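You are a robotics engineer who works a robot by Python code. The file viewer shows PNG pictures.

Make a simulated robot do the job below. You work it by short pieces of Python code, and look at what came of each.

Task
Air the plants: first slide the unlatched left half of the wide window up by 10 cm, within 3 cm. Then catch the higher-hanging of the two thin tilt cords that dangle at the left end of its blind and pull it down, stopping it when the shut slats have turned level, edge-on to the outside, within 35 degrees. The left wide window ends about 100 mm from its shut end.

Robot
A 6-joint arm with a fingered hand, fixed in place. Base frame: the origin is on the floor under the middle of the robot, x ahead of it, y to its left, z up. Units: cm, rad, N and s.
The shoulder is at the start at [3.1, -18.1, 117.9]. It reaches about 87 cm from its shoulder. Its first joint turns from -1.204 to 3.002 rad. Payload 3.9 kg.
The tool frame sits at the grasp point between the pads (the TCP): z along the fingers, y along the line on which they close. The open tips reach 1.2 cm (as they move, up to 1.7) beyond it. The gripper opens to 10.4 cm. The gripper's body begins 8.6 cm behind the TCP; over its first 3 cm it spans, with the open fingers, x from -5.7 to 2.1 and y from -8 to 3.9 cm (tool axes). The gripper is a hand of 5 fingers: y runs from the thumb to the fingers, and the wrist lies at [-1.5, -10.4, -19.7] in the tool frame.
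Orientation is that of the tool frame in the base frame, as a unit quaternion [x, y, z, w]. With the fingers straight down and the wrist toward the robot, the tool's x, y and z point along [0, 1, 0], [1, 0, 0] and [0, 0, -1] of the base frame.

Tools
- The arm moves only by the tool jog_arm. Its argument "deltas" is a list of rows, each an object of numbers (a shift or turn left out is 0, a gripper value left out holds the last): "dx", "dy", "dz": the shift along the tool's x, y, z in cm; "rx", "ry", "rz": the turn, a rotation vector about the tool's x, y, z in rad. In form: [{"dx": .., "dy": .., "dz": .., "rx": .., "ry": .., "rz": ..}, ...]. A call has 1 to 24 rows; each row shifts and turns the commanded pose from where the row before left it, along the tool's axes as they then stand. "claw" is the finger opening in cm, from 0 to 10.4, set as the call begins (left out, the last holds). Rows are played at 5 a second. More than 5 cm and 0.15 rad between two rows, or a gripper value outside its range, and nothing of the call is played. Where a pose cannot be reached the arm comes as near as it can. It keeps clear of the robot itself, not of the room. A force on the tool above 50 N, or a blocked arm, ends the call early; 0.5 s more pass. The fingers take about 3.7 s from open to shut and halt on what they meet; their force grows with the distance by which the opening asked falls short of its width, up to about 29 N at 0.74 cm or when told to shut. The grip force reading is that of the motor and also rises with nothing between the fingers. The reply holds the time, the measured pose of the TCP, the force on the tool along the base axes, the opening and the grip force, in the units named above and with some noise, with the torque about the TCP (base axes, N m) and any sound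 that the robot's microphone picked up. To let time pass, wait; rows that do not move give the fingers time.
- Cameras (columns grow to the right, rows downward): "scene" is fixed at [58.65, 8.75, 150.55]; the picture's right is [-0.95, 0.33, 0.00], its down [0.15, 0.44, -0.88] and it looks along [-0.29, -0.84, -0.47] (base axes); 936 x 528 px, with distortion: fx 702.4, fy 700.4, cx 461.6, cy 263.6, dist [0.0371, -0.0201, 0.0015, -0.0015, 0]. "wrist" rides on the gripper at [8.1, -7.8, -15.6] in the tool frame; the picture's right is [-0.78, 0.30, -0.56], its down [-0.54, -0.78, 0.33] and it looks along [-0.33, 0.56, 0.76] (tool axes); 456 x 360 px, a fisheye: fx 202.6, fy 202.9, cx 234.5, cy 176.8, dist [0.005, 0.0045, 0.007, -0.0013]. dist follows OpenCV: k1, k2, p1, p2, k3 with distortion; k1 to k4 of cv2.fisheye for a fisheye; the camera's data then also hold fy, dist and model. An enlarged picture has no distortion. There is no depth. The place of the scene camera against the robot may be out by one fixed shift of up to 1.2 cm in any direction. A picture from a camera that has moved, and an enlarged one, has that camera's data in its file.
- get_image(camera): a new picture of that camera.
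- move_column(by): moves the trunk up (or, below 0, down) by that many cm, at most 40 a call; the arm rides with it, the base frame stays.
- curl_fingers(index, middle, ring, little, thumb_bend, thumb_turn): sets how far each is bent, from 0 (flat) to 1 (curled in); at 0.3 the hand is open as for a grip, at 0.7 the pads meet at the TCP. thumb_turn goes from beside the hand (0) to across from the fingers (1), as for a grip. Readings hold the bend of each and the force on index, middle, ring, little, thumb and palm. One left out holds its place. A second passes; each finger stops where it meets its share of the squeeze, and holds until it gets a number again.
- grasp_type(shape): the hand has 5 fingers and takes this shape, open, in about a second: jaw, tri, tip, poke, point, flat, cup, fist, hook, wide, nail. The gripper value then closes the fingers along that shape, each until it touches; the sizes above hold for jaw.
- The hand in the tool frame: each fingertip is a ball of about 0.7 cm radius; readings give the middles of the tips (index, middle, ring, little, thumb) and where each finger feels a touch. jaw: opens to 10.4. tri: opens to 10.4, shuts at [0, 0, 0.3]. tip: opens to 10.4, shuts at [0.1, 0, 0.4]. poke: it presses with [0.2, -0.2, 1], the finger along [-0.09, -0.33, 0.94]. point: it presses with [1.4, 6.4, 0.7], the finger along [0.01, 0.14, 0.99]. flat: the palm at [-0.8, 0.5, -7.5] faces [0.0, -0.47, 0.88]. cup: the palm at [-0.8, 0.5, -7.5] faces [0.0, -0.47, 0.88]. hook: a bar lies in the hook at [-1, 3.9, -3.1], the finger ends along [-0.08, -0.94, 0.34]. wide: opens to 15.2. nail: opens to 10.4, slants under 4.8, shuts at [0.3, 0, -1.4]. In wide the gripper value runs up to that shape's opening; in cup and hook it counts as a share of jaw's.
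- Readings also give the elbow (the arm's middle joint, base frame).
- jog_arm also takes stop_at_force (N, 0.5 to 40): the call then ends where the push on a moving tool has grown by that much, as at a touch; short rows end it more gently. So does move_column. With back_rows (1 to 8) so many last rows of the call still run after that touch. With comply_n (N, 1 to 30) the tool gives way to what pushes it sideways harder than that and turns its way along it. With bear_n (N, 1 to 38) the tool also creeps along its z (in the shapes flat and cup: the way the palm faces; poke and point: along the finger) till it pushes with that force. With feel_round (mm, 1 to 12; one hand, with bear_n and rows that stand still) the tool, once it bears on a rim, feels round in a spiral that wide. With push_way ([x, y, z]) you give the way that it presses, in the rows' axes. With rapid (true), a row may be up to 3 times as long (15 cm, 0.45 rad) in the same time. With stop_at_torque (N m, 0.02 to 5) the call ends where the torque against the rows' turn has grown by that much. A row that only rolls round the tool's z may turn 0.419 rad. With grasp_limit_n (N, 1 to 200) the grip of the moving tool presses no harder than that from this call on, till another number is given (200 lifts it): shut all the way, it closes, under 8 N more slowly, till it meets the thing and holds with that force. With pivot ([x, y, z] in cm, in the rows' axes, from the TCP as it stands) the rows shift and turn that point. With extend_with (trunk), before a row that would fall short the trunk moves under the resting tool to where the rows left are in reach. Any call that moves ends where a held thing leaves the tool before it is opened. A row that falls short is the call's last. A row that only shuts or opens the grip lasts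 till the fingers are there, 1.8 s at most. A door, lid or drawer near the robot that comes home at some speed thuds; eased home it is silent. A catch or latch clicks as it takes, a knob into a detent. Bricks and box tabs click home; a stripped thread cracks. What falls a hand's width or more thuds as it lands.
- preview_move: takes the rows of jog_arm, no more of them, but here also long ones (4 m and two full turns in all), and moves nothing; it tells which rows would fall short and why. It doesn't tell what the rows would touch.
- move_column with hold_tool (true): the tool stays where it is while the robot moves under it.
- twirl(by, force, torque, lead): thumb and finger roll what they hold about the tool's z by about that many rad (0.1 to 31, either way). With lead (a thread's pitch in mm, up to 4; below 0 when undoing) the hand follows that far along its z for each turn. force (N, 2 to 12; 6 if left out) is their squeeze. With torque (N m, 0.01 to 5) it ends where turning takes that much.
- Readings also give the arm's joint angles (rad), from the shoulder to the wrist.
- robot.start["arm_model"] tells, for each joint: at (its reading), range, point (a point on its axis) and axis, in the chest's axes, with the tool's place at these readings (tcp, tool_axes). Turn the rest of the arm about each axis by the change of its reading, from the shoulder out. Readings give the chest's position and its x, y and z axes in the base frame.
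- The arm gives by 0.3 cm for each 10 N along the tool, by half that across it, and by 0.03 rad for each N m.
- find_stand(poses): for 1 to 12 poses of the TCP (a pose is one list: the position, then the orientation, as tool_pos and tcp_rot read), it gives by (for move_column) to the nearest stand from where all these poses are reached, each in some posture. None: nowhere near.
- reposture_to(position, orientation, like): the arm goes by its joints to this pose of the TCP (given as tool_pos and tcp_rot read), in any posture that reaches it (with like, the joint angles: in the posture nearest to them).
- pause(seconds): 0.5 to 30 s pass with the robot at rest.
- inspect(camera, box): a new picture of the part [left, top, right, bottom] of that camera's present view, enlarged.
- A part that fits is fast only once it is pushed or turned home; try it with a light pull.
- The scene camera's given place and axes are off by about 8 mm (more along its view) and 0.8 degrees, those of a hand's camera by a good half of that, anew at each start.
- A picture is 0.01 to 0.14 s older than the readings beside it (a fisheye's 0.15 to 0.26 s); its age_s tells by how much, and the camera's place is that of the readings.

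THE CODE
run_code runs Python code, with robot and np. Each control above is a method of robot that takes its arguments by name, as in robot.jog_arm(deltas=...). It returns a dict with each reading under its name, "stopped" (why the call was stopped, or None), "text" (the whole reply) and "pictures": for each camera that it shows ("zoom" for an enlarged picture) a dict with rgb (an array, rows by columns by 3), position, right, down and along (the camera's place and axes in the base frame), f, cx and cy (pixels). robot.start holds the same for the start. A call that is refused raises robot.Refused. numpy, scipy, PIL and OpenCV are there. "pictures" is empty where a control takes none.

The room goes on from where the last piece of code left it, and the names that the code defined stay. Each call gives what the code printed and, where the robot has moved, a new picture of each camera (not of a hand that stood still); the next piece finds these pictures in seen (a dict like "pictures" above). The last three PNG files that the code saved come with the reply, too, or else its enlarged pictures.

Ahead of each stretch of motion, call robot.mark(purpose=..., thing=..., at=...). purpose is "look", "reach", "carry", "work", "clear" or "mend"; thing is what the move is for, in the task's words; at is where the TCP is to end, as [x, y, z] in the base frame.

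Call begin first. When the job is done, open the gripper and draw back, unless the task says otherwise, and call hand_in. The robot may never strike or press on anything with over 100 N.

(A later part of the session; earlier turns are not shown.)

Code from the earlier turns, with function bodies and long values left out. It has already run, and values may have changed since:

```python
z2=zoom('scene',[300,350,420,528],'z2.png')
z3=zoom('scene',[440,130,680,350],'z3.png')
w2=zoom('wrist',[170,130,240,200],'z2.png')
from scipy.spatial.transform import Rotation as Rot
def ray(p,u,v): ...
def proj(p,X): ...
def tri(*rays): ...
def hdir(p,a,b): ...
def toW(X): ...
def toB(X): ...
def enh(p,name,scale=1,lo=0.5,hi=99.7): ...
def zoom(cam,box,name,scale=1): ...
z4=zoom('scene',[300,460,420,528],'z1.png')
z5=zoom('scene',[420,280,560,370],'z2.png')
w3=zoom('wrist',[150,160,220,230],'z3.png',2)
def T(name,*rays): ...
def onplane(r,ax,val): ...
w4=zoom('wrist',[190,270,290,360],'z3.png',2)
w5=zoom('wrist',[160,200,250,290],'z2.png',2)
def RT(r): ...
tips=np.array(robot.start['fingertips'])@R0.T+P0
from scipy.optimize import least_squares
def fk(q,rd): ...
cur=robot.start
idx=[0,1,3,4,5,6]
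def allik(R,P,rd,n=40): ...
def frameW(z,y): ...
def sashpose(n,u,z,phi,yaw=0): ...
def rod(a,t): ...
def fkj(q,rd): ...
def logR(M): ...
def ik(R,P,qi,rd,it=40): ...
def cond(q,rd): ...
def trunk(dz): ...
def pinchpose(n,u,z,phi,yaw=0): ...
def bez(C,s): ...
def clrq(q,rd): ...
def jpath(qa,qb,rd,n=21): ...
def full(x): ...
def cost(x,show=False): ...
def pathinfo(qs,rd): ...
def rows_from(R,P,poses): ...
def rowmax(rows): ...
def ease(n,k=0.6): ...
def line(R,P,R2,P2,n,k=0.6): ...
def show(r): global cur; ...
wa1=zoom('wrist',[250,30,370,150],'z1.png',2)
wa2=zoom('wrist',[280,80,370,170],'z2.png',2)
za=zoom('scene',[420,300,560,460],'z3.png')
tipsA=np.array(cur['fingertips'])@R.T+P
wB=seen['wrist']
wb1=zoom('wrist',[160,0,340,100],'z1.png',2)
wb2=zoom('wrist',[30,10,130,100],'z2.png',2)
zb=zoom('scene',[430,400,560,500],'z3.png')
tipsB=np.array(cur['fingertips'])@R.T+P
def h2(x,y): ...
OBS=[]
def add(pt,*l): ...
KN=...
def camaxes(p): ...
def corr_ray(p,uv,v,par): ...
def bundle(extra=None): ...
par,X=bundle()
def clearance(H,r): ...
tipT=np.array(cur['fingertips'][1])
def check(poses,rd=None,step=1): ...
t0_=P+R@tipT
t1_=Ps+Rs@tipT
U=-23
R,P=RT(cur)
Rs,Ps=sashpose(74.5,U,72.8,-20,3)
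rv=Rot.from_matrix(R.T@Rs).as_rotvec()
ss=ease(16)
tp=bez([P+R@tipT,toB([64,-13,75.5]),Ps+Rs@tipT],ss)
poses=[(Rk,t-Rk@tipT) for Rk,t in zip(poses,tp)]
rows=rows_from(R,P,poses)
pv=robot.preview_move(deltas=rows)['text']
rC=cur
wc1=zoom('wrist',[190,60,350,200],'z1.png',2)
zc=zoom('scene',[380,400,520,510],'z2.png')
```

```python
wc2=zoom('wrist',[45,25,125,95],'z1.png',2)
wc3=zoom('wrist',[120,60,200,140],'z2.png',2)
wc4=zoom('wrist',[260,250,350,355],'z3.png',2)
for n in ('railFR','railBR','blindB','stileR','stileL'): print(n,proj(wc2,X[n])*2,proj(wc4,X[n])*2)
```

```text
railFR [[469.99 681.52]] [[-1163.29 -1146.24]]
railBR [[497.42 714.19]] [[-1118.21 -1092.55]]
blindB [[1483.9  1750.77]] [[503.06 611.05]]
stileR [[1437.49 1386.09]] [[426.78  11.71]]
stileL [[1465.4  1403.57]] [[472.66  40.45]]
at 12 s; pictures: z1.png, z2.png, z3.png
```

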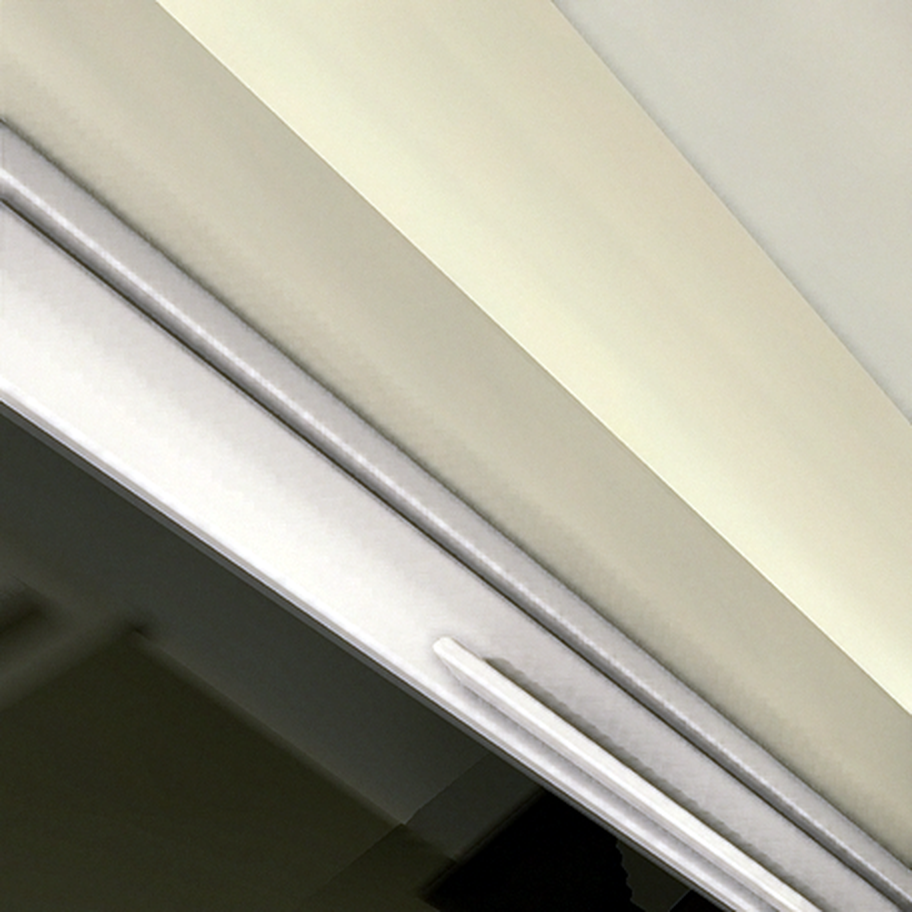

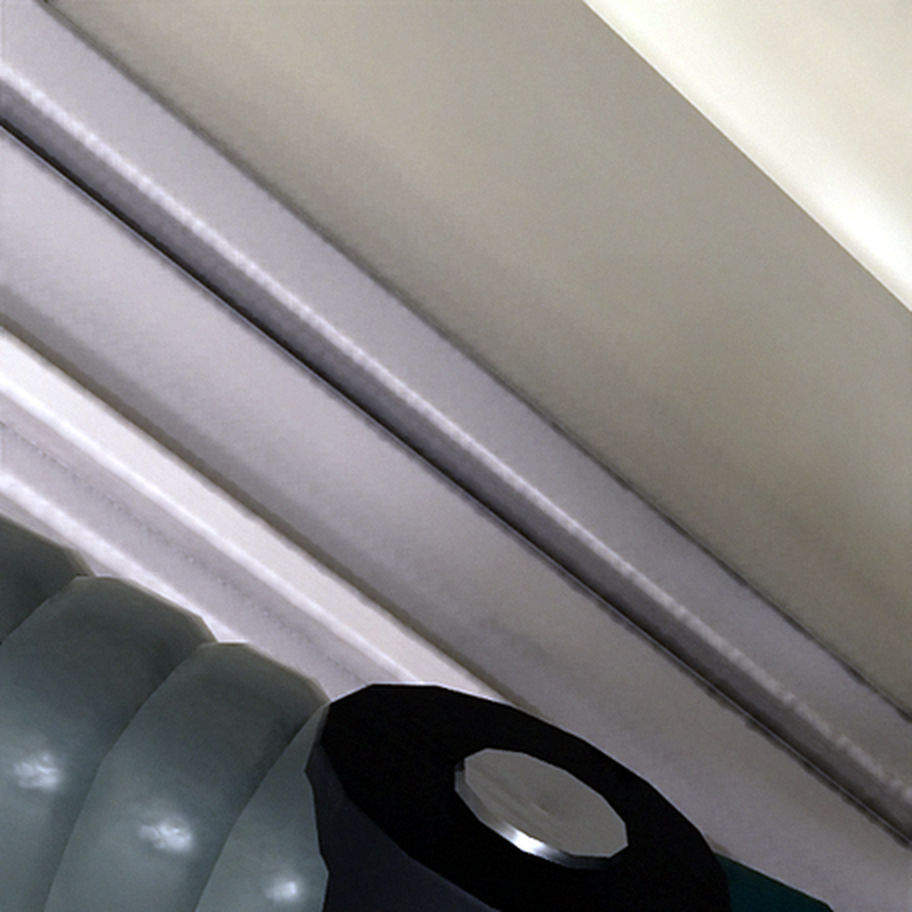

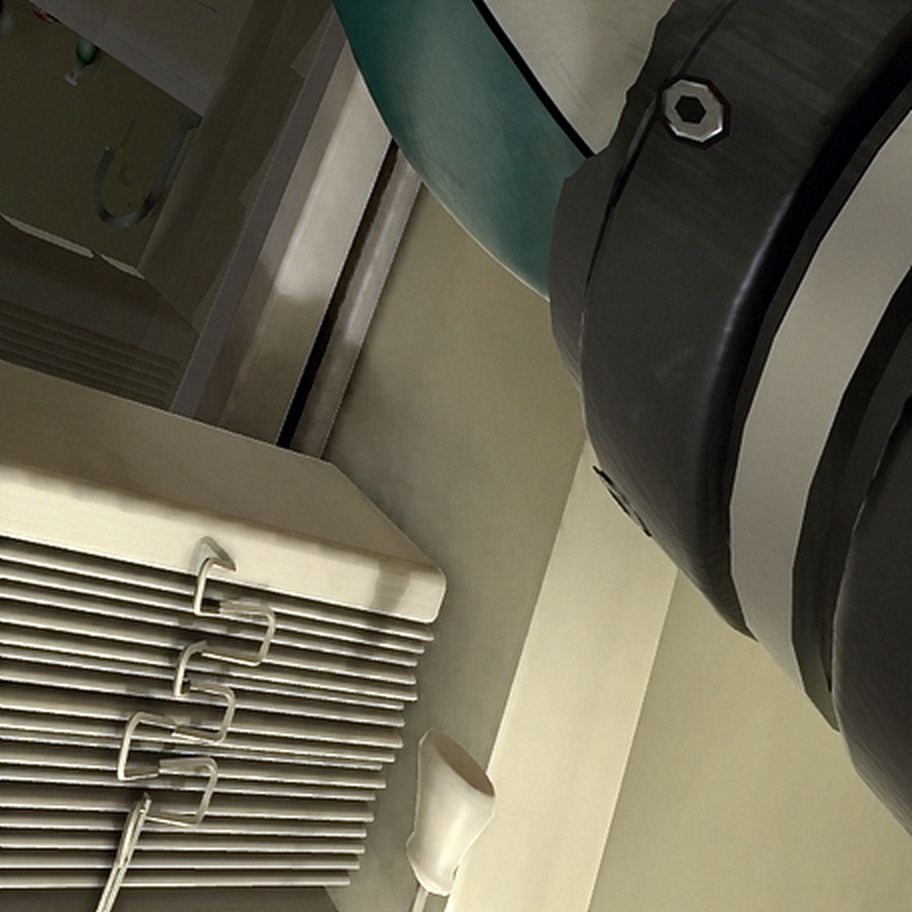

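```python
add('railFR',('C',wc2,h2(434,651)))
add('railBR',('C',wc2,h2(461,684)))
add('blindB',('C',wc4,h2(444,571)))
R,P=RT(rC);tipsC=np.array(rC['fingertips'])@R.T+P
KN+= [(tipsC[0],'S',zc,(451,273),'C'),(tipsC[1],'S',zc,(418,310),'C'),(tipsC[2],'S',zc,(411,358),'C'),(tipsC[3],'S',zc,(450,413),'C')]
par,X=bundle()
print(wc1['position'],wc1['along'],wc2['position'],wc2['along'])
nF=toW(X['railF'])[0];nB=toW(X['railB'])[0]
for nm,uv,n in (('rail bottom front',(300,550),nF),('sash bottom',(400,441),nB),('lip top front',(400,390),nB-.8),('sill',(400,293),nB-.9)):
    print(nm,onplane(corr_ray(wc3,h2(*uv),'C',par),0,n))
```

```text
cost 51.01798328459869 210
S [-0.78  0.32 -0.62] [ 0.13 -0.21 -0.07]
W [ 0.28  0.09 -0.34] [-0.36  0.71 -0.14]
0 [-0.03 -0.04  0.01] [ 0.1  -0.14  0.07]
A [0.01 0.05 0.02] [-0.25  0.05  0.11]
B [-0.03 -0.   -0.02] [ 0.07 -0.05 -0.01]
C [ 0.05 -0.   -0.02] [-0.03  0.23 -0.4 ]
blindB [74.14  6.97 91.6 ] sd [0.07 0.06 0.07] [0.5, 0.1, 0.5, 1.3, 2.5]
frameBR [ 81.1  -67.93  69.14] sd [0.21 0.53 0.47] [0.1, 0.1]
hitop [ 70.24   1.07 107.38] sd [0.07 0.08 0.1 ] [1.1, 0.3, 0.8]
lotop [70.28  2.41 96.35] sd [0.07 0.06 0.07] [0.3, 0.5, 0.2, 0.3]
railB [81.45 -7.84 73.94] sd [0.09 0.11 0.14] [0.4, 0.3, 0.5]
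railBR [ 81.69 -51.95  73.92] sd [0.1  0.22 0.13] [0.5, 0.6, 0.2]
railF [80.04 -7.79 73.94] sd [0.08 0.11 0.14] [0.6, 0.3, 0.6]
railFR [ 80.3  -51.88  73.93] sd [0.09 0.22 0.13] [0.4, 0.1, 0.2]
sashBL [81.47  7.29 70.73] sd [0.17 0.11 0.22] [0.3, 0.3]
sashBR [ 81.7  -67.2   70.71] sd [0.15 0.31 0.23] [0.8, 0.4]
sillB [80.8   9.11 68.98] sd [0.18 0.1  0.23] [0.6, 0.5]
sillF [72.63  9.21 68.94] sd [0.15 0.08 0.23] [0.5, 0.2, 0.6]
stack [ 73.94   7.18 101.36] sd [0.07 0.06 0.07] [0.2, 0.4, 0.2, 0.3]
stileL [81.53  7.33 74.65] sd [0.15 0.1  0.18] [1.6, 1.3, 0.6]
stileR [81.71  3.97 74.72] sd [0.14 0.11 0.18] [0.7, 0.8, 1.1]
[2.1, 1.2, 1.3, 1.0, 2.4, 4.7, 2.2, 0.7, 0.9, 0.8, 0.9]
[ 15.58 -62.56  80.89] [ 0.9  -0.36 -0.26] [ 15.58 -62.56  80.89] [ 0.9  -0.36 -0.26]
rail bottom front [ 80.04 -38.03  73.39]
sash bottom [ 81.45 -38.22  70.73]
lip top front [ 80.65 -38.46  70.43]
sill [ 80.55 -39.17  69.32]
at 12 s; pictures: none, as the robot has not moved
```

```python
Rc,Pc=Rs,Ps   # commanded pose
def wrows(dWs,R=None):
    R=Rc if R is None else R
    out=[]
    for d in dWs:
        v=R.T@toB(d);out.append(dict(dx=float(v[0]),dy=float(v[1]),dz=float(v[2]),rx=0.,ry=0.,rz=0.))
    return out
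rows=wrows([[1.5,0,-.4],[1.5,0,-.25],[1.2,0,0],[.5,0,0],[.4,0,0],[.3,0,0]]+[[.15,0,0]]*9)
r=show(robot.jog_arm(deltas=rows,stop_at_force=2.5))
zc2=zoom('scene',[360,400,500,510],'z2.png')
```

```text
t 15.5 stop stopped in row 9: the force on the tool changed by as much as was asked; the commanded pose now lies on the row's line, as far along as the tool got tcpW [ 77.73 -24.18  78.44] F_W [-0.64 -1.2   1.5 ] M [0.01, 0.03, -0.02]
 q [-0.304, 1.068, 0.0, 1.372, 2.477, 0.529, 2.012] chest [-0.79, -0.6, 118.03] bend [0.25, 0.25, 0.24, 0.22, 0.01, 0.06] ff [0.1, 0.0, 0.0, 0.0, 0.1, 0.0] open 15.74
 tipsW [[80.06, -24.71, 72.22], [80.21, -23.02, 72.1], [79.66, -21.21, 71.95], [77.56, -19.75, 71.92], [68.51, -35.34, 79.52]]
  {"joints allow a turn about the tool's z of": [0.175, -1.571], 'stopped in row 9': "the force on the tool changed by as much as was asked; the commanded pose now lies on the row's line, as far along as the tool got"}
at 16 s; pictures: scene, wrist, z2.png
```

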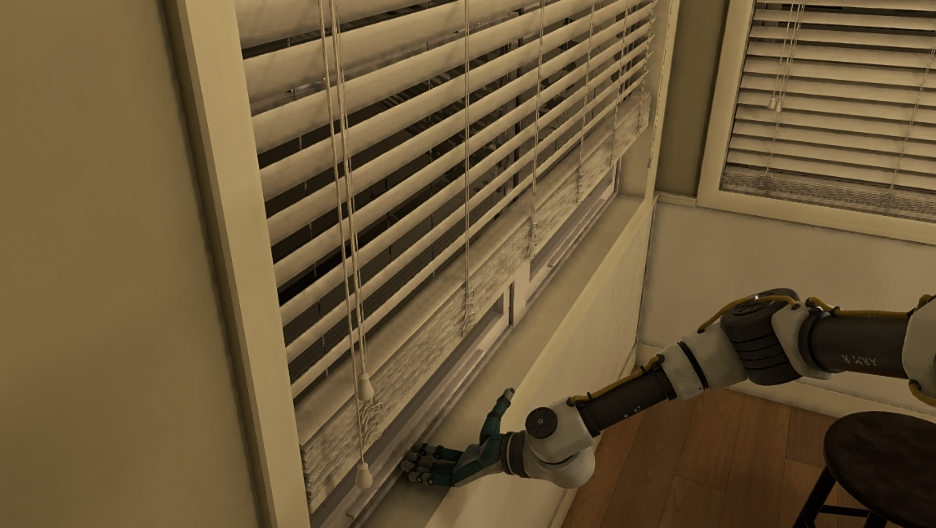

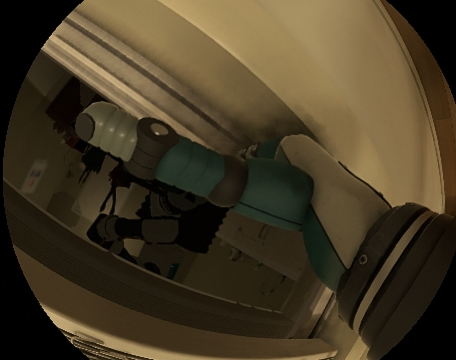

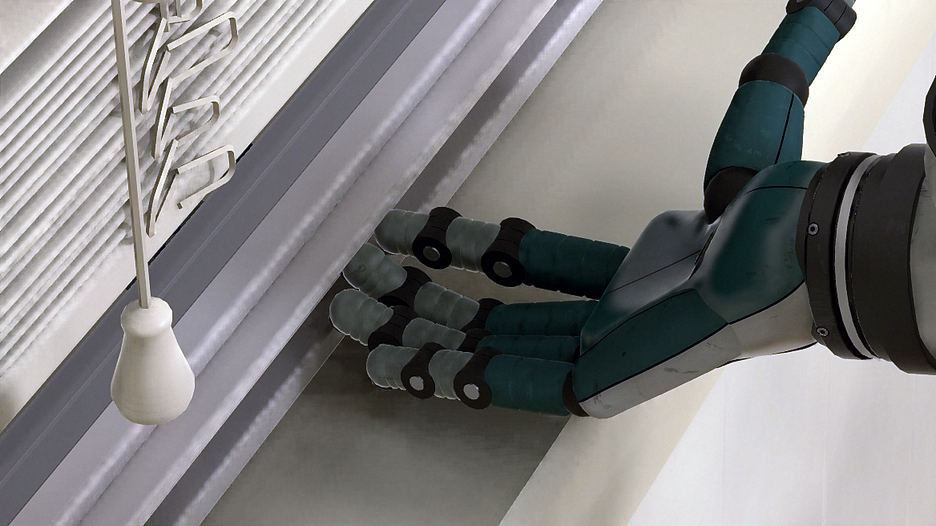

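```python
print(cur['text'])
r=show(robot.pause(seconds=0.5))
rD=cur
zd=zoom('scene',[385,435,450,490],'z2.png')
wd=zoom('wrist',[200,110,290,180],'z1.png',2)
wd2=zoom('wrist',[120,50,220,140],'z3.png',2)
```

```text
t: 15.5
tool_pos: [37.87, -72.06, 78.44]
tcp_rot: [0.234, -0.522, 0.749, -0.334]
wrist_force: [-1.3, -0.4, 1.5]
moment: [0.01, 0.03, -0.02]
opening: 15.74
finger_force: 0.0
shape: fingers
bend: [0.25, 0.25, 0.24, 0.22, 0.01, 0.06]
finger forces: [0.1, 0.0, 0.0, 0.0, 0.1, 0.0]
fingertips: [[0.65, 6.63, 0.01], [-1.03, 6.82, 0.19], [-2.87, 6.81, -0.28], [-4.44, 6.14, -2.18], [10.64, -4.39, -8.85]]
joint angles: [-0.304, 1.068, 0.0, 1.372, 2.477, 0.529, 2.012]
elbow: [0.07, -47.03, 102.36]
joints allow a turn about the tool's z of: [0.175, -1.571]
trunk travel left (down, up): [-28.6, 17.2]
chest position: [-0.79, -0.6, 118.03]
chest axes: [[0.9969, 0.0004, -0.0785], [-0.0001, 1.0, 0.0044], [0.0785, -0.0044, 0.9969]]
stopped in row 9: the force on the tool changed by as much as was asked; the commanded pose now lies on the row's line, as far along as the tool got
t 16.0 stop None tcpW [ 77.7  -24.19  78.42] F_W [-0.35  0.35 -0.5 ] M [0.01, 0.05, 0.0]
 q [-0.304, 1.068, 0.0, 1.374, 2.478, 0.529, 2.012] chest [-0.8, -0.59, 118.03] bend [0.25, 0.25, 0.24, 0.22, 0.01, 0.05] ff [0.1, 0.7, 0.0, 0.0, 0.1, 0.0] open 15.74
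 tipsW [[80.04, -24.72, 72.2], [80.2, -22.93, 72.13], [79.63, -21.22, 71.93], [77.54, -19.76, 71.9], [68.48, -35.35, 79.5]]
  {'mean force': [-0.41, 0.2, -0.55], 'touch': [None, [-0.7, 7.17, 1.07], None, None, None]}
at 16 s; pictures: scene, wrist, z2.png, z1.png, z3.png
```

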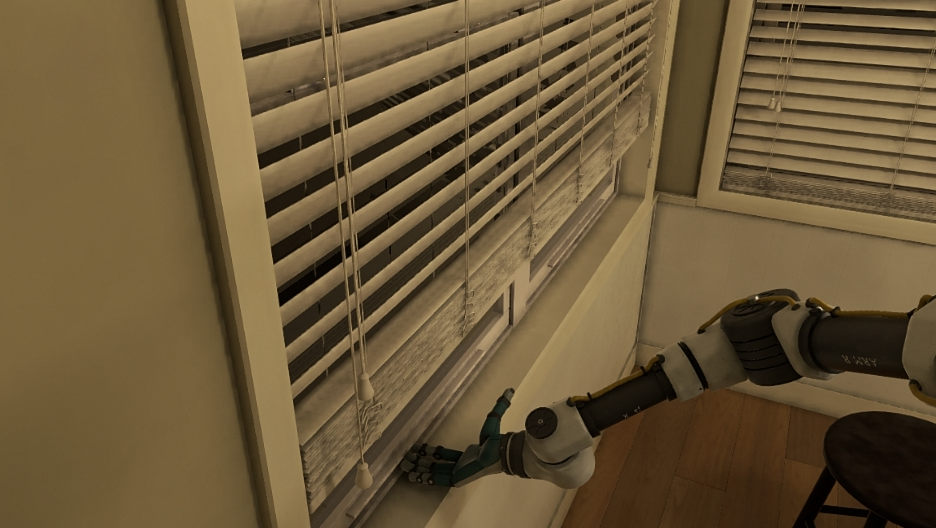

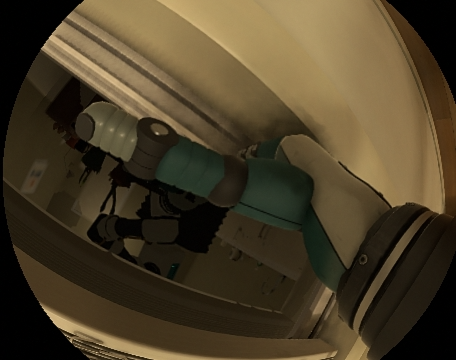

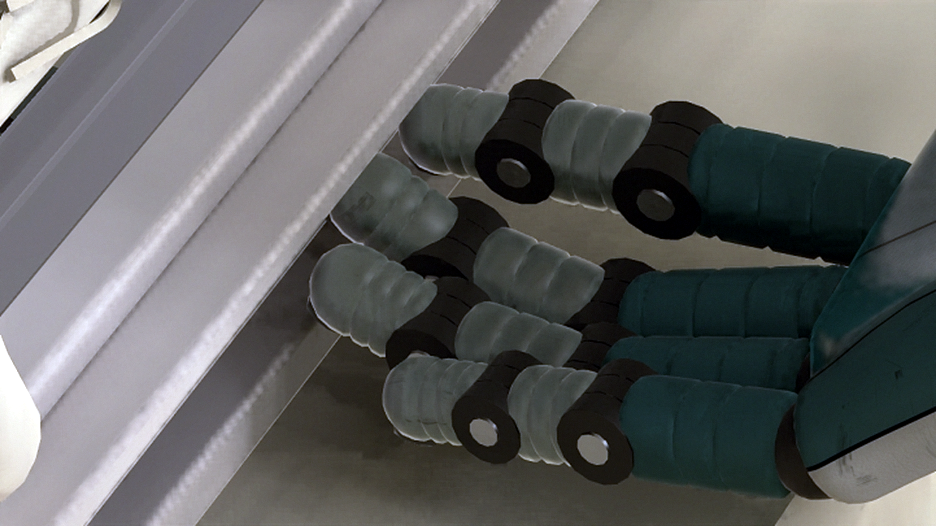

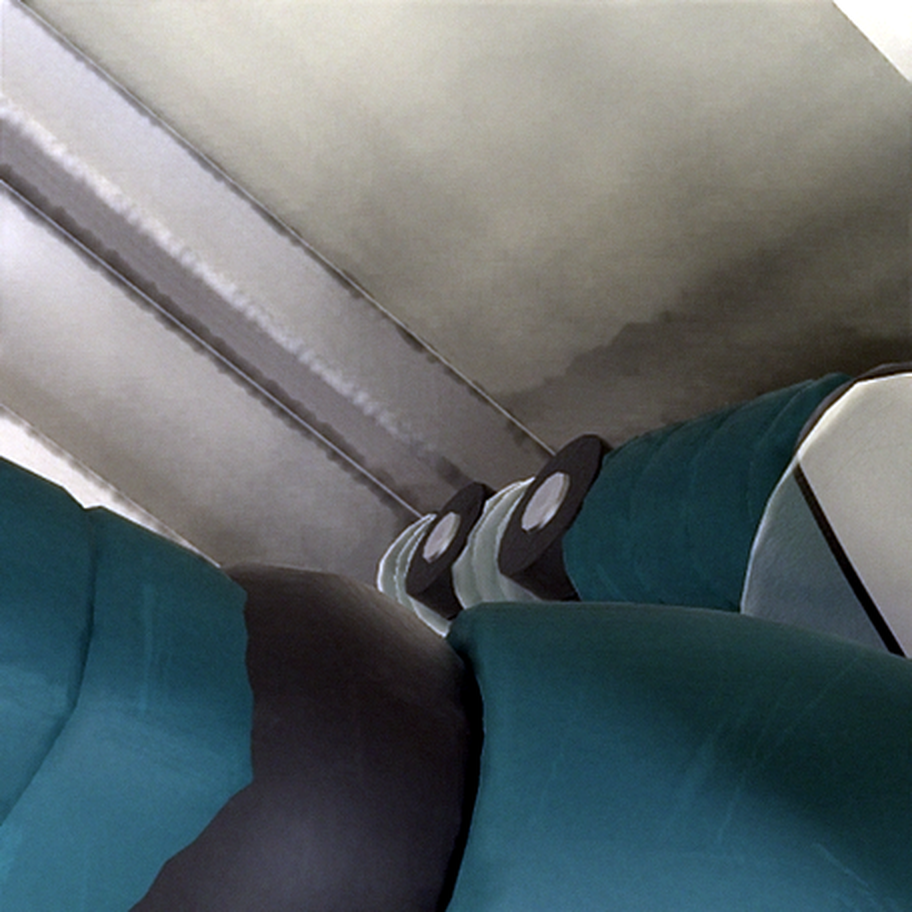

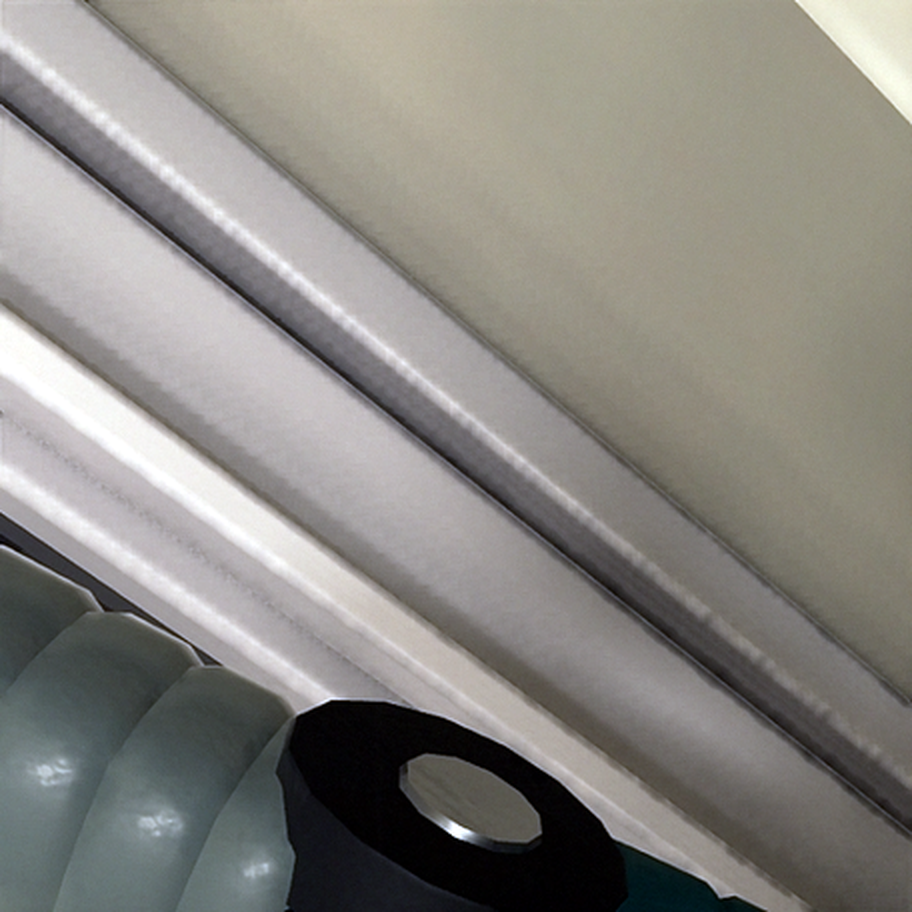

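```python
for dz in (4,6,8):
    print(dz)
    check([sashpose(80.2,U,z,-20,3) for z in (72.1,75,79,83.3)]+[sashpose(75,U,82.3,-20,3),sashpose(69,U+4,82.3,-20,3)],trunk(dz))
```

```text
4
[-0.17  0.91  1.21  2.28  0.42  2.04] e 0.00 c 5.4 tcp [ 77.67 -24.24  78.39] [24.8 28.  12.2  1.6]
[-0.26  1.02  1.32  2.43  0.49  2.01] e 0.00 c 6.8 tcp [ 77.67 -24.24  81.29] [23.8 28.   9.6  4.5]
[-0.39  1.18  1.45  2.57  0.59  2.06] e 0.00 c 7.6 tcp [ 77.67 -24.24  85.29] [22.6 28.   6.3  8.5]
[-0.6   1.44  1.57  2.68  0.74  2.27] e 0.00 c 4.1 tcp [ 77.67 -24.24  89.59] [20.8 28.   4.1 12.8]
[-0.95  1.67  1.73  2.67  1.05  2.59] e 0.00 c 1.1 tcp [ 72.47 -24.24  88.59] [21.5 28.1  8.5 11.8]
[-1.15  1.92  1.94  2.81  1.39  2.76] e 0.94 c -1.5 tcp [ 66.47 -20.24  88.59] [18.  23.9  8.8 12.4]
6
[-0.11  0.85  1.12  2.14  0.38  2.1 ] e 0.00 c 4.4 tcp [ 77.67 -24.24  78.39] [24.8 28.  12.2  1.6]
[-0.2   0.95  1.24  2.34  0.44  2.02] e 0.00 c 5.9 tcp [ 77.67 -24.24  81.29] [23.8 28.   9.6  4.5]
[-0.32  1.1   1.39  2.51  0.54  2.02] e 0.00 c 7.7 tcp [ 77.67 -24.24  85.29] [22.6 28.   6.3  8.5]
[-0.49  1.3   1.51  2.63  0.66  2.14] e 0.00 c 6.0 tcp [ 77.67 -24.24  89.59] [20.8 28.   4.1 12.8]
[-0.72  1.39  1.69  2.58  0.89  2.33] e 0.00 c 4.8 tcp [ 72.47 -24.24  88.59] [21.6 28.1  8.5 11.8]
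[-0.78  1.39  1.92  2.61  1.1   2.26] e 0.00 c 4.8 tcp [ 66.47 -20.24  88.59] [18.8 24.4  9.5 11.9]
8
[-0.04  0.78  1.02  1.94  0.34  2.23] e 0.00 c 3.3 tcp [ 77.67 -24.24  78.39] [24.8 28.  12.2  1.6]
[-0.14  0.88  1.16  2.21  0.39  2.07] e 0.00 c 4.8 tcp [ 77.67 -24.24  81.29] [23.8 28.   9.6  4.5]
[-0.26  1.02  1.32  2.43  0.49  2.01] e 0.00 c 6.8 tcp [ 77.67 -24.24  85.29] [22.6 28.   6.3  8.5]
[-0.4   1.2   1.46  2.58  0.6   2.07] e 0.00 c 7.4 tcp [ 77.67 -24.24  89.59] [20.8 28.   4.1 12.8]
[-0.61  1.25  1.63  2.52  0.8   2.22] e 0.00 c 6.8 tcp [ 72.47 -24.24  88.59] [21.6 28.1  8.5 11.8]
[-0.69  1.24  1.86  2.54  1.01  2.15] e 0.00 c 6.7 tcp [ 66.47 -20.24  88.59] [18.8 24.4  9.5 11.9]
at 16 s; pictures: none, as the robot has not moved
```

```python
robot.mark(purpose='work',thing='left half of the wide window',at=[float(v) for v in sashpose(80.2,U,83,-20,3)[1]])
rows=wrows([[0,0,.25],[0,0,.3],[0,0,.3],[0,0,.35],[0,0,.4],[0,0,.5],[0,0,.5],[0,0,.5],[0,0,.4]])
r=show(robot.jog_arm(deltas=rows,stop_at_force=38))
print(r['fingertips'])
zd2=zoom('scene',[330,400,500,528],'z2.png')
```

```text
t 18.4 stop None tcpW [ 77.63 -24.2   81.7 ] F_W [  1.06   2.47 -13.9 ] M [0.09, 0.2, 0.05]
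 q [-0.435, 1.229, 0.0, 1.491, 2.597, 0.634, 2.08] chest [-0.73, -0.76, 118.08] bend [0.24, 0.25, 0.25, 0.22, 0.01, 0.06] ff [2.3, 6.9, 4.8, 0.0, 0.0, 0.1] open 15.8
 tipsW [[79.75, -24.8, 75.15], [80.04, -22.92, 75.33], [79.59, -21.28, 75.29], [77.4, -19.79, 75.17], [68.47, -35.41, 82.86]]
  {'touch': [[0.8, 6.3, -0.09], [-1.11, 6.43, 0.31], [-2.76, 6.31, 0.0], None, None], "joints allow a turn about the tool's z of": [0.349, -1.745]}
[[0.7, 6.87, -0.27], [-1.16, 6.83, 0.17], [-2.82, 6.74, -0.17], [-4.44, 6.14, -2.18], [10.64, -4.39, -8.85]]
at 18 s; pictures: scene, wrist, z2.png
```

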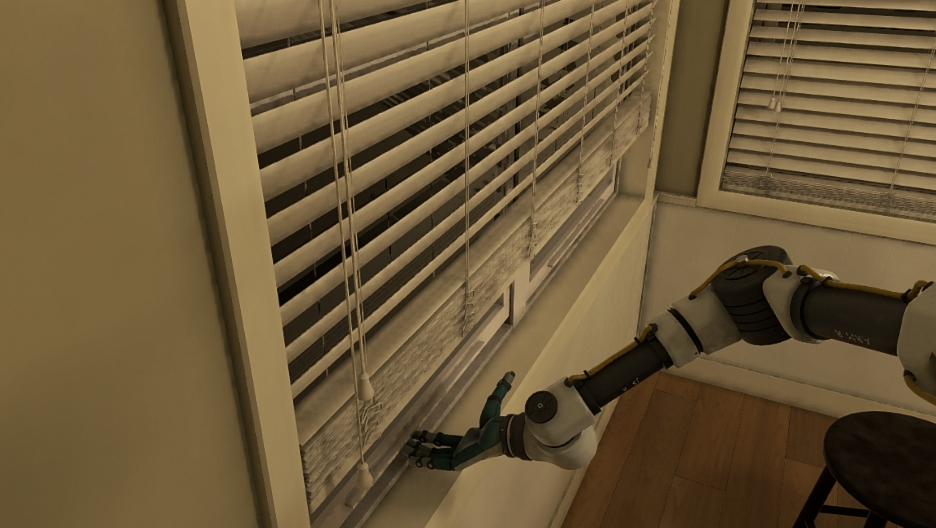

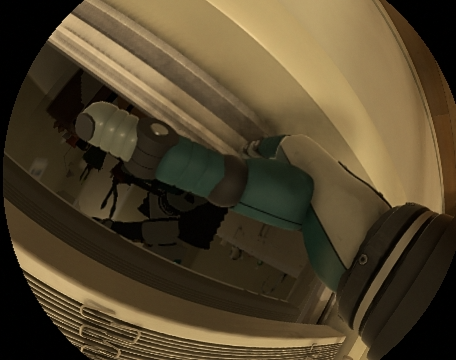

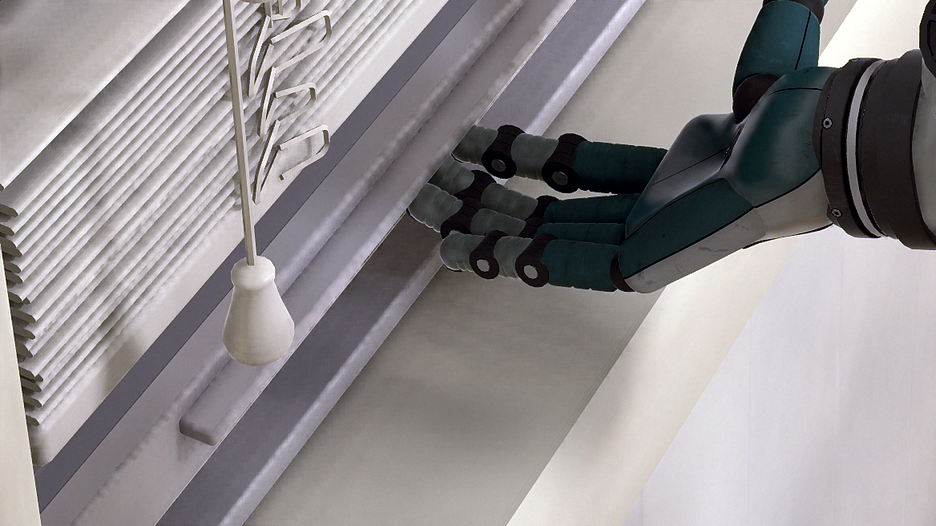

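```python
def onvert(r,X0):
    o,d=r;A=np.stack([d,[0,0,-1]],1);t=np.linalg.lstsq(A,X0-o,rcond=None)[0]
    return t[1],np.linalg.norm(o+d*t[0]-X0-[0,0,t[1]])
l0=onvert(corr_ray(z4,(424,431),'S',par),X['railF']);l1=onvert(corr_ray(zd2,(213,431),'S',par),X['railF'])
print(l0,l1)
up=l1[0]-l0[0]
assert 2<up<3.4
r=show(robot.move_column(by=float(round(10-up,1)),stop_at_force=25))
zd3=zoom('scene',[300,260,560,528],'z2.png')
```

```text
(np.float64(0.07928001535432734), np.float64(0.025246558449086826)) (np.float64(2.1340463045977325), np.float64(0.04192157751095763))
t 23.9 stop None tcpW [ 77.59 -24.15  89.68] F_W [  1.13   2.26 -13.8 ] M [0.15, 0.16, 0.02]
 q [-0.4, 1.176, 0.0, 1.447, 2.628, 0.583, 1.97] chest [-2.22, -0.72, 125.98] bend [0.23, 0.25, 0.25, 0.22, 0.01, 0.05] ff [3.3, 8.0, 2.6, 0.0, 0.0, 0.1] open 15.78
 tipsW [[79.77, -24.82, 83.38], [79.97, -22.88, 83.42], [79.51, -21.25, 83.44], [77.34, -19.73, 83.15], [68.42, -35.34, 90.87]]
  {'touch': [[0.72, 6.1, -0.15], [-1.05, 6.26, 0.38], [-2.77, 6.21, 0.08], None, None]}
at 24 s; pictures: scene, wrist, z2.png
```

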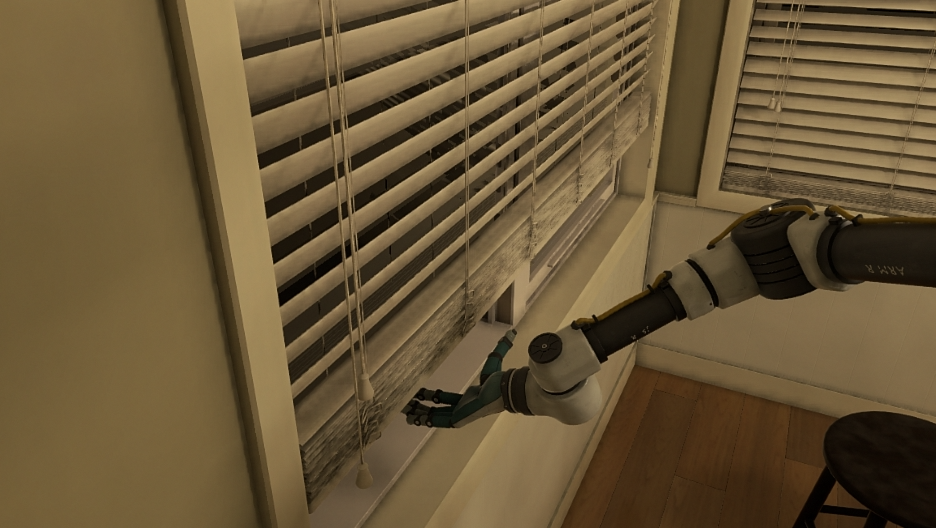

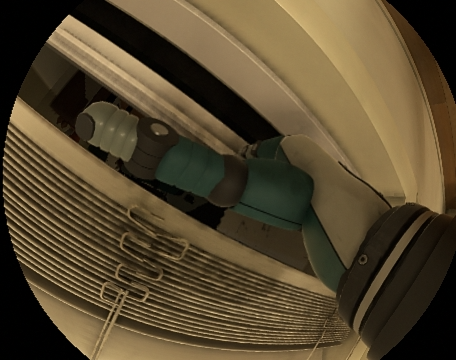

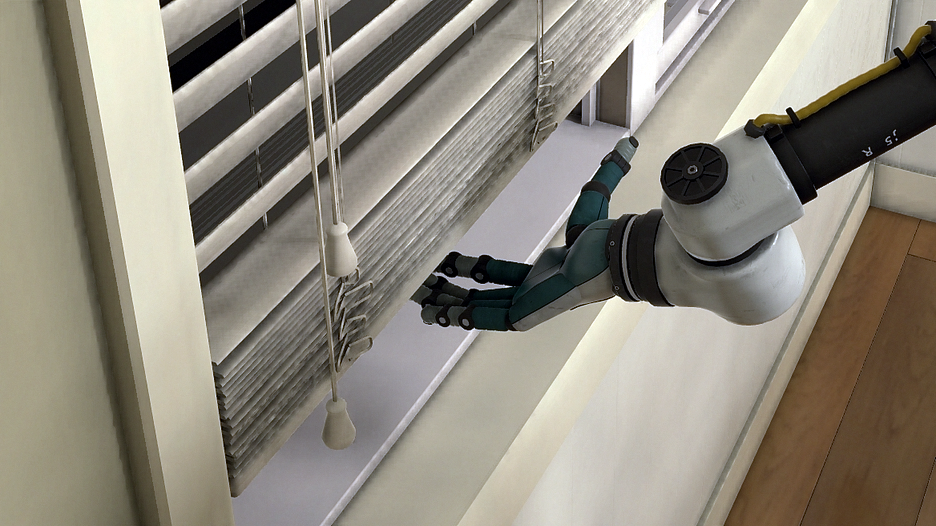

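```python
rE=cur
we=zoom('wrist',[45,0,185,110],'z1.png',2)
def cordpose(n,u,z,yaw,pitch):
    a=np.radians(yaw);p=np.radians(pitch)
    R=frameW([np.cos(a)*np.cos(p),np.sin(a)*np.cos(p),-np.sin(p)],[np.sin(a),-np.cos(a),0])
    return R,toB([n,u,z])-R@np.array([0.1,0,0.35])
print(cur['chest axes'],cur['trunk travel left (down, up)'])
for dz in (0,8):
  rd=trunk(dz)
  for yaw in (35,45,55,65):
    for pitch in (-25,-10,5,20):
        s='dz %d yaw %d pitch %d'%(dz,yaw,pitch);q=np.array([-0.1,0.9,0,2.05,2.5,1.1,0])
        for z in (110.5,104):
            q,e=ik(*cordpose(70.1,1.08,z,yaw,pitch),q,rd)
            s+=' | %s %.1f %s'%(q[idx],cond(q,rd),'' if e<.05 else 'X')
        print(s)
```

```text
[[0.9997, 0.0001, -0.0254], [0.0, 1.0, 0.0064], [0.0254, -0.0064, 0.9997]] [-36.5, 9.3]
dz 0 yaw 35 pitch -25 | [-0.02  0.72  1.96  2.06  1.08  0.17] 9.2  | [-0.02  0.56  1.8   1.82  0.98  0.32] 8.5 
dz 0 yaw 35 pitch -10 | [-0.05  0.95  2.08  2.48  1.23 -0.08] 8.6  | [-0.08  0.76  1.96  2.28  1.08 -0.02] 9.8 
dz 0 yaw 35 pitch 5 | [-0.01  1.15  2.13  2.86  1.35 -0.26] 7.0 X | [-0.07  0.95  2.04  2.68  1.23 -0.26] 9.0 
dz 0 yaw 35 pitch 20 | [ 0.1   1.25  2.15  2.86  1.49 -0.49] 6.0 X | [ 0.01  1.08  2.06  2.86  1.36 -0.5 ] 7.8 X
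dz 0 yaw 45 pitch -25 | [-0.11  0.87  1.97  2.11  0.99  0.35] 8.8  | [-0.09  0.67  1.82  1.85  0.86  0.47] 7.9 
dz 0 yaw 45 pitch -10 | [-0.18  1.16  2.08  2.54  1.12  0.16] 7.2  | [-0.17  0.92  1.96  2.32  0.96  0.15] 9.4 
dz 0 yaw 45 pitch 5 | [-0.19  1.44  2.12  2.86  1.19  0.05] 4.5 X | [-0.2   1.16  2.03  2.74  1.07 -0.07] 7.7 
dz 0 yaw 45 pitch 20 | [-0.14  1.63  2.16  2.86  1.24 -0.13] 2.5 X | [-0.14  1.32  2.06  2.86  1.15 -0.3 ] 5.8 X
dz 0 yaw 55 pitch -25 | [-0.19  1.    1.95  2.09  0.89  0.57] 8.0  | [-0.15  0.76  1.8   1.79  0.75  0.68] 6.9 
dz 0 yaw 55 pitch -10 | [-0.33  1.38  2.05  2.49  1.02  0.46] 4.8  | [-0.26  1.05  1.93  2.28  0.83  0.37] 8.6 
dz 0 yaw 55 pitch 5 | [-0.39  1.68  2.1   2.83  1.04  0.4 ] 1.7 X | [-0.33  1.36  2.    2.7   0.91  0.19] 5.4 
dz 0 yaw 55 pitch 20 | [-0.43  2.01  2.16  2.86  1.15  0.38] -1.7 X | [-0.37  1.64  2.02  2.86  0.94  0.06] 2.1 X
dz 0 yaw 65 pitch -25 | [-0.26  1.1   1.91  1.96  0.78  0.83] 6.8  | [-0.18  0.82  1.75  1.61  0.63  0.97] 5.5 
dz 0 yaw 65 pitch -10 | [-0.58  1.67  2.    2.36  1.06  0.89] 0.9  | [-0.33  1.14  1.88  2.13  0.69  0.63] 7.3 
dz 0 yaw 65 pitch 5 | [-0.48  1.68  2.11  2.49  0.83  0.7 ] 1.0 X | [-0.83  1.95  1.96  2.53  1.13  0.95] -2.5 
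dz 0 yaw 65 pitch 20 | [-0.36  1.86  2.08  2.77  0.8   0.34] -0.7 X | [-0.34  1.56  1.94  2.86  0.65  0.05] 2.3 X
dz 8 yaw 35 pitch -25 | [-0.01  0.53  1.76  1.76  0.96  0.37] 8.3  | [0.03 0.39 1.53 1.49 0.92 0.6 ] 7.2 
dz 8 yaw 35 pitch -10 | [-0.08  0.72  1.93  2.23  1.05 -0.  ] 9.8  | [-0.07  0.56  1.76  2.    0.92  0.13] 8.8 
dz 8 yaw 35 pitch 5 | [-0.08  0.91  2.02  2.63  1.2  -0.26] 9.5  | [-0.1   0.73  1.88  2.44  1.04 -0.22] 10.6 
dz 8 yaw 35 pitch 20 | [-0.01  1.04  2.04  2.86  1.33 -0.5 ] 8.3 X | [-0.05  0.87  1.93  2.81  1.19 -0.5 ] 10.5 
dz 8 yaw 45 pitch -25 | [-0.08  0.63  1.77  1.78  0.84  0.52] 7.6  | [-0.02  0.47  1.54  1.45  0.79  0.77] 6.3 
dz 8 yaw 45 pitch -10 | [-0.17  0.87  1.93  2.27  0.92  0.16] 9.4  | [-0.14  0.67  1.76  2.01  0.78  0.27] 7.9 
dz 8 yaw 45 pitch 5 | [-0.19  1.1   2.01  2.7   1.04 -0.08] 8.4  | [-0.18  0.87  1.88  2.5   0.88 -0.1 ] 10.4 
dz 8 yaw 45 pitch 20 | [-0.14  1.26  2.03  2.86  1.13 -0.33] 6.6 X | [-0.15  1.03  1.92  2.86  1.   -0.41] 9.7 X
dz 8 yaw 55 pitch -25 | [-0.13  0.71  1.75  1.71  0.72  0.73] 6.5  | [-0.06  0.52  1.51  1.3   0.68  1.01] 5.2 
dz 8 yaw 55 pitch -10 | [-0.25  0.99  1.9   2.23  0.78  0.37] 8.6  | [-0.19  0.75  1.73  1.93  0.63  0.46] 6.6 
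dz 8 yaw 55 pitch 5 | [-0.31  1.27  1.98  2.66  0.87  0.15] 6.3  | [-0.25  0.99  1.84  2.48  0.7   0.05] 9.4 
dz 8 yaw 55 pitch 20 | [-0.32  1.51  2.    2.86  0.91 -0.06] 3.6 X | [-0.24  1.18  1.88  2.86  0.78 -0.29] 7.5 X
dz 8 yaw 65 pitch -25 | [-0.16  0.76  1.7   1.51  0.61  1.03] 5.0  | [-0.06  0.55  1.42  1.    0.61  1.39] 4.4 
dz 8 yaw 65 pitch -10 | [-0.3   1.07  1.85  2.07  0.64  0.63] 7.2  | [-0.21  0.8   1.68  1.69  0.48  0.77] 4.6 
dz 8 yaw 65 pitch 5 | [-0.44  1.42  1.93  2.49  0.73  0.44] 4.2  | [-0.3   1.07  1.79  2.35  0.51  0.26] 7.0 
dz 8 yaw 65 pitch 20 | [-0.69  1.94  1.97  2.76  0.88  0.63] -2.2 X | [-1.1   2.22  1.85  2.71  1.13  1.02] -6.5
at 24 s; pictures: z1.png
```

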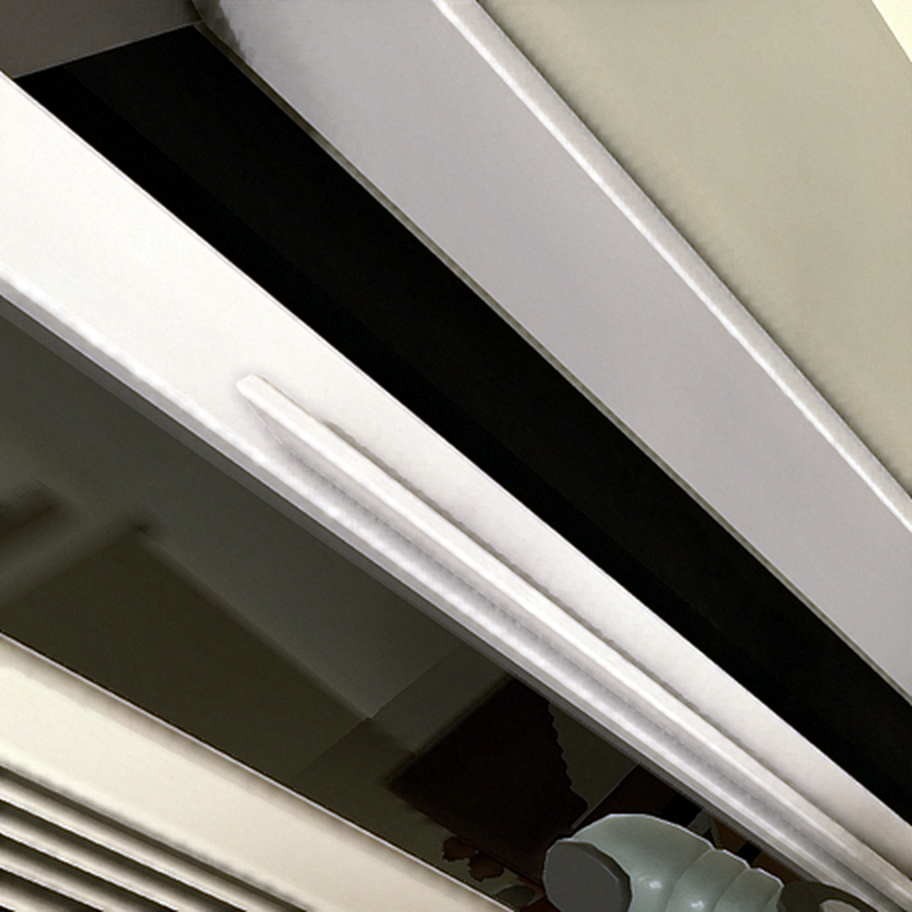

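```python
print(onvert(corr_ray(we,h2(236,386),'E',par),X['railFR']),onvert(corr_ray(wc2,h2(434,651),'E',par),X['railFR']))
R,P=RT(cur);P=P+[0,0,.2];R=Rc
Rr,Pr=sashpose(68,-17,83.5,-20,10)
t1=Pr+Rr@tipT
Rr=Rr@rod(np.array([0,.6,.8]),-0.35);Pr=t1-Rr@tipT
rv=Rot.from_matrix(R.T@Rr).as_rotvec()
t0_=P+R@tipT
poses=[(R,P+[0,0,-.5]),(R,P+toB([-.2,0,-1.0]))]
ss=ease(7,.5)
tp=bez([t0_+toB([-.2,0,-1.0]),toB([73,-22.5,82]),t1],ss)
for s,t in zip(ss,tp):
    Rk=R@Rot.from_rotvec(rv*s**1.5).as_matrix();poses.append((Rk,t-Rk@tipT))
check(poses)
rows=rows_from(R,P,poses);print(rowmax(rows))
pv=robot.preview_move(deltas=rows)['text'];print(pv)
assert pv.startswith('every')
robot.mark(purpose='clear',thing='left half of the wide window',at=[float(v) for v in Pr])
r=show(robot.jog_arm(deltas=rows))
rF=cur
wf=zoom('wrist',[45,0,205,130],'z1.png',2)
print(proj(wf,X['railFR']+[0,0,10])*2)
```

```text
(np.float64(10.225554360784445), np.float64(0.017123328644470543)) (np.float64(-0.12365814016799326), np.float64(0.1430807453557632))
[-0.38  1.15  1.42  2.61  0.56  1.96] e 0.00 c 7.7 tcp [ 77.59 -24.15  89.38] [20.8 27.9  4.2 12.6]
[-0.37  1.13  1.41  2.59  0.56  1.96] e 0.00 c 7.9 tcp [ 77.39 -24.15  88.88] [21.  27.9  4.6 12.1]
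[-0.42  1.15  1.46  2.58  0.6   2.  ] e 0.00 c 8.1 tcp [ 76.29 -24.01  88.81] [21.  27.8  5.6 12. ]
[-0.49  1.17  1.53  2.56  0.66  2.03] e 0.00 c 7.9 tcp [ 74.6  -23.61  88.75] [21.1 27.7  7.1 11.8]
[-0.58  1.2   1.63  2.53  0.75  2.04] e 0.00 c 7.5 tcp [ 72.24 -22.66  88.81] [21.1 27.1  8.2 11.7]
[-0.66  1.24  1.73  2.51  0.83  2.  ] e 0.00 c 7.0 tcp [ 69.69 -21.05  89.03] [20.2 26.1  8.  11.6]
[-0.72  1.26  1.81  2.5   0.9   1.93] e 0.00 c 6.5 tcp [ 67.58 -19.22  89.36] [19.3 25.   8.1 12.1]
[-0.75  1.27  1.87  2.49  0.93  1.86] e 0.00 c 6.3 tcp [ 66.19 -17.73  89.64] [18.7 24.2  8.3 12.5]
[-0.76  1.28  1.9   2.5   0.95  1.8 ] e 0.00 c 6.1 tcp [ 65.34 -16.69  89.85] [18.3 23.7  8.5 12.8]
(np.float64(3.0155238806299622), np.float64(0.0937964255681514))
every row is in reach
fingertips at the last pose, as now bent (base frame): [[34.8, -61.7, 84.2], [35.9, -60.2, 83.6], [36.4, -58.7, 83.1], [35.3, -56.3, 82.2], [21.1, -61.9, 94.6]]
t 26.2 stop None tcpW [ 65.21 -16.74  90.01] F_W [-0.14 -0.57 -0.8 ] M [0.02, 0.0, 0.01]
 q [-0.768, 1.292, 0.0, 1.92, 2.501, 0.97, 1.805] chest [-2.44, -0.58, 126.12] bend [0.26, 0.35, 0.31, 0.22, 0.01, 0.05] ff [0.0, 0.1, 0.1, 0.1, 0.0, 0.1] open 15.65
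 tipsW [[68.01, -18.78, 84.61], [67.44, -16.69, 85.16], [67.0, -15.4, 83.86], [64.58, -14.79, 82.4], [58.48, -28.72, 94.71]]
  {"joints allow a turn about the tool's z of": [0.524, -2.443]}
[[437.29 175.29]]
at 26 s; pictures: scene, wrist, z1.png
```

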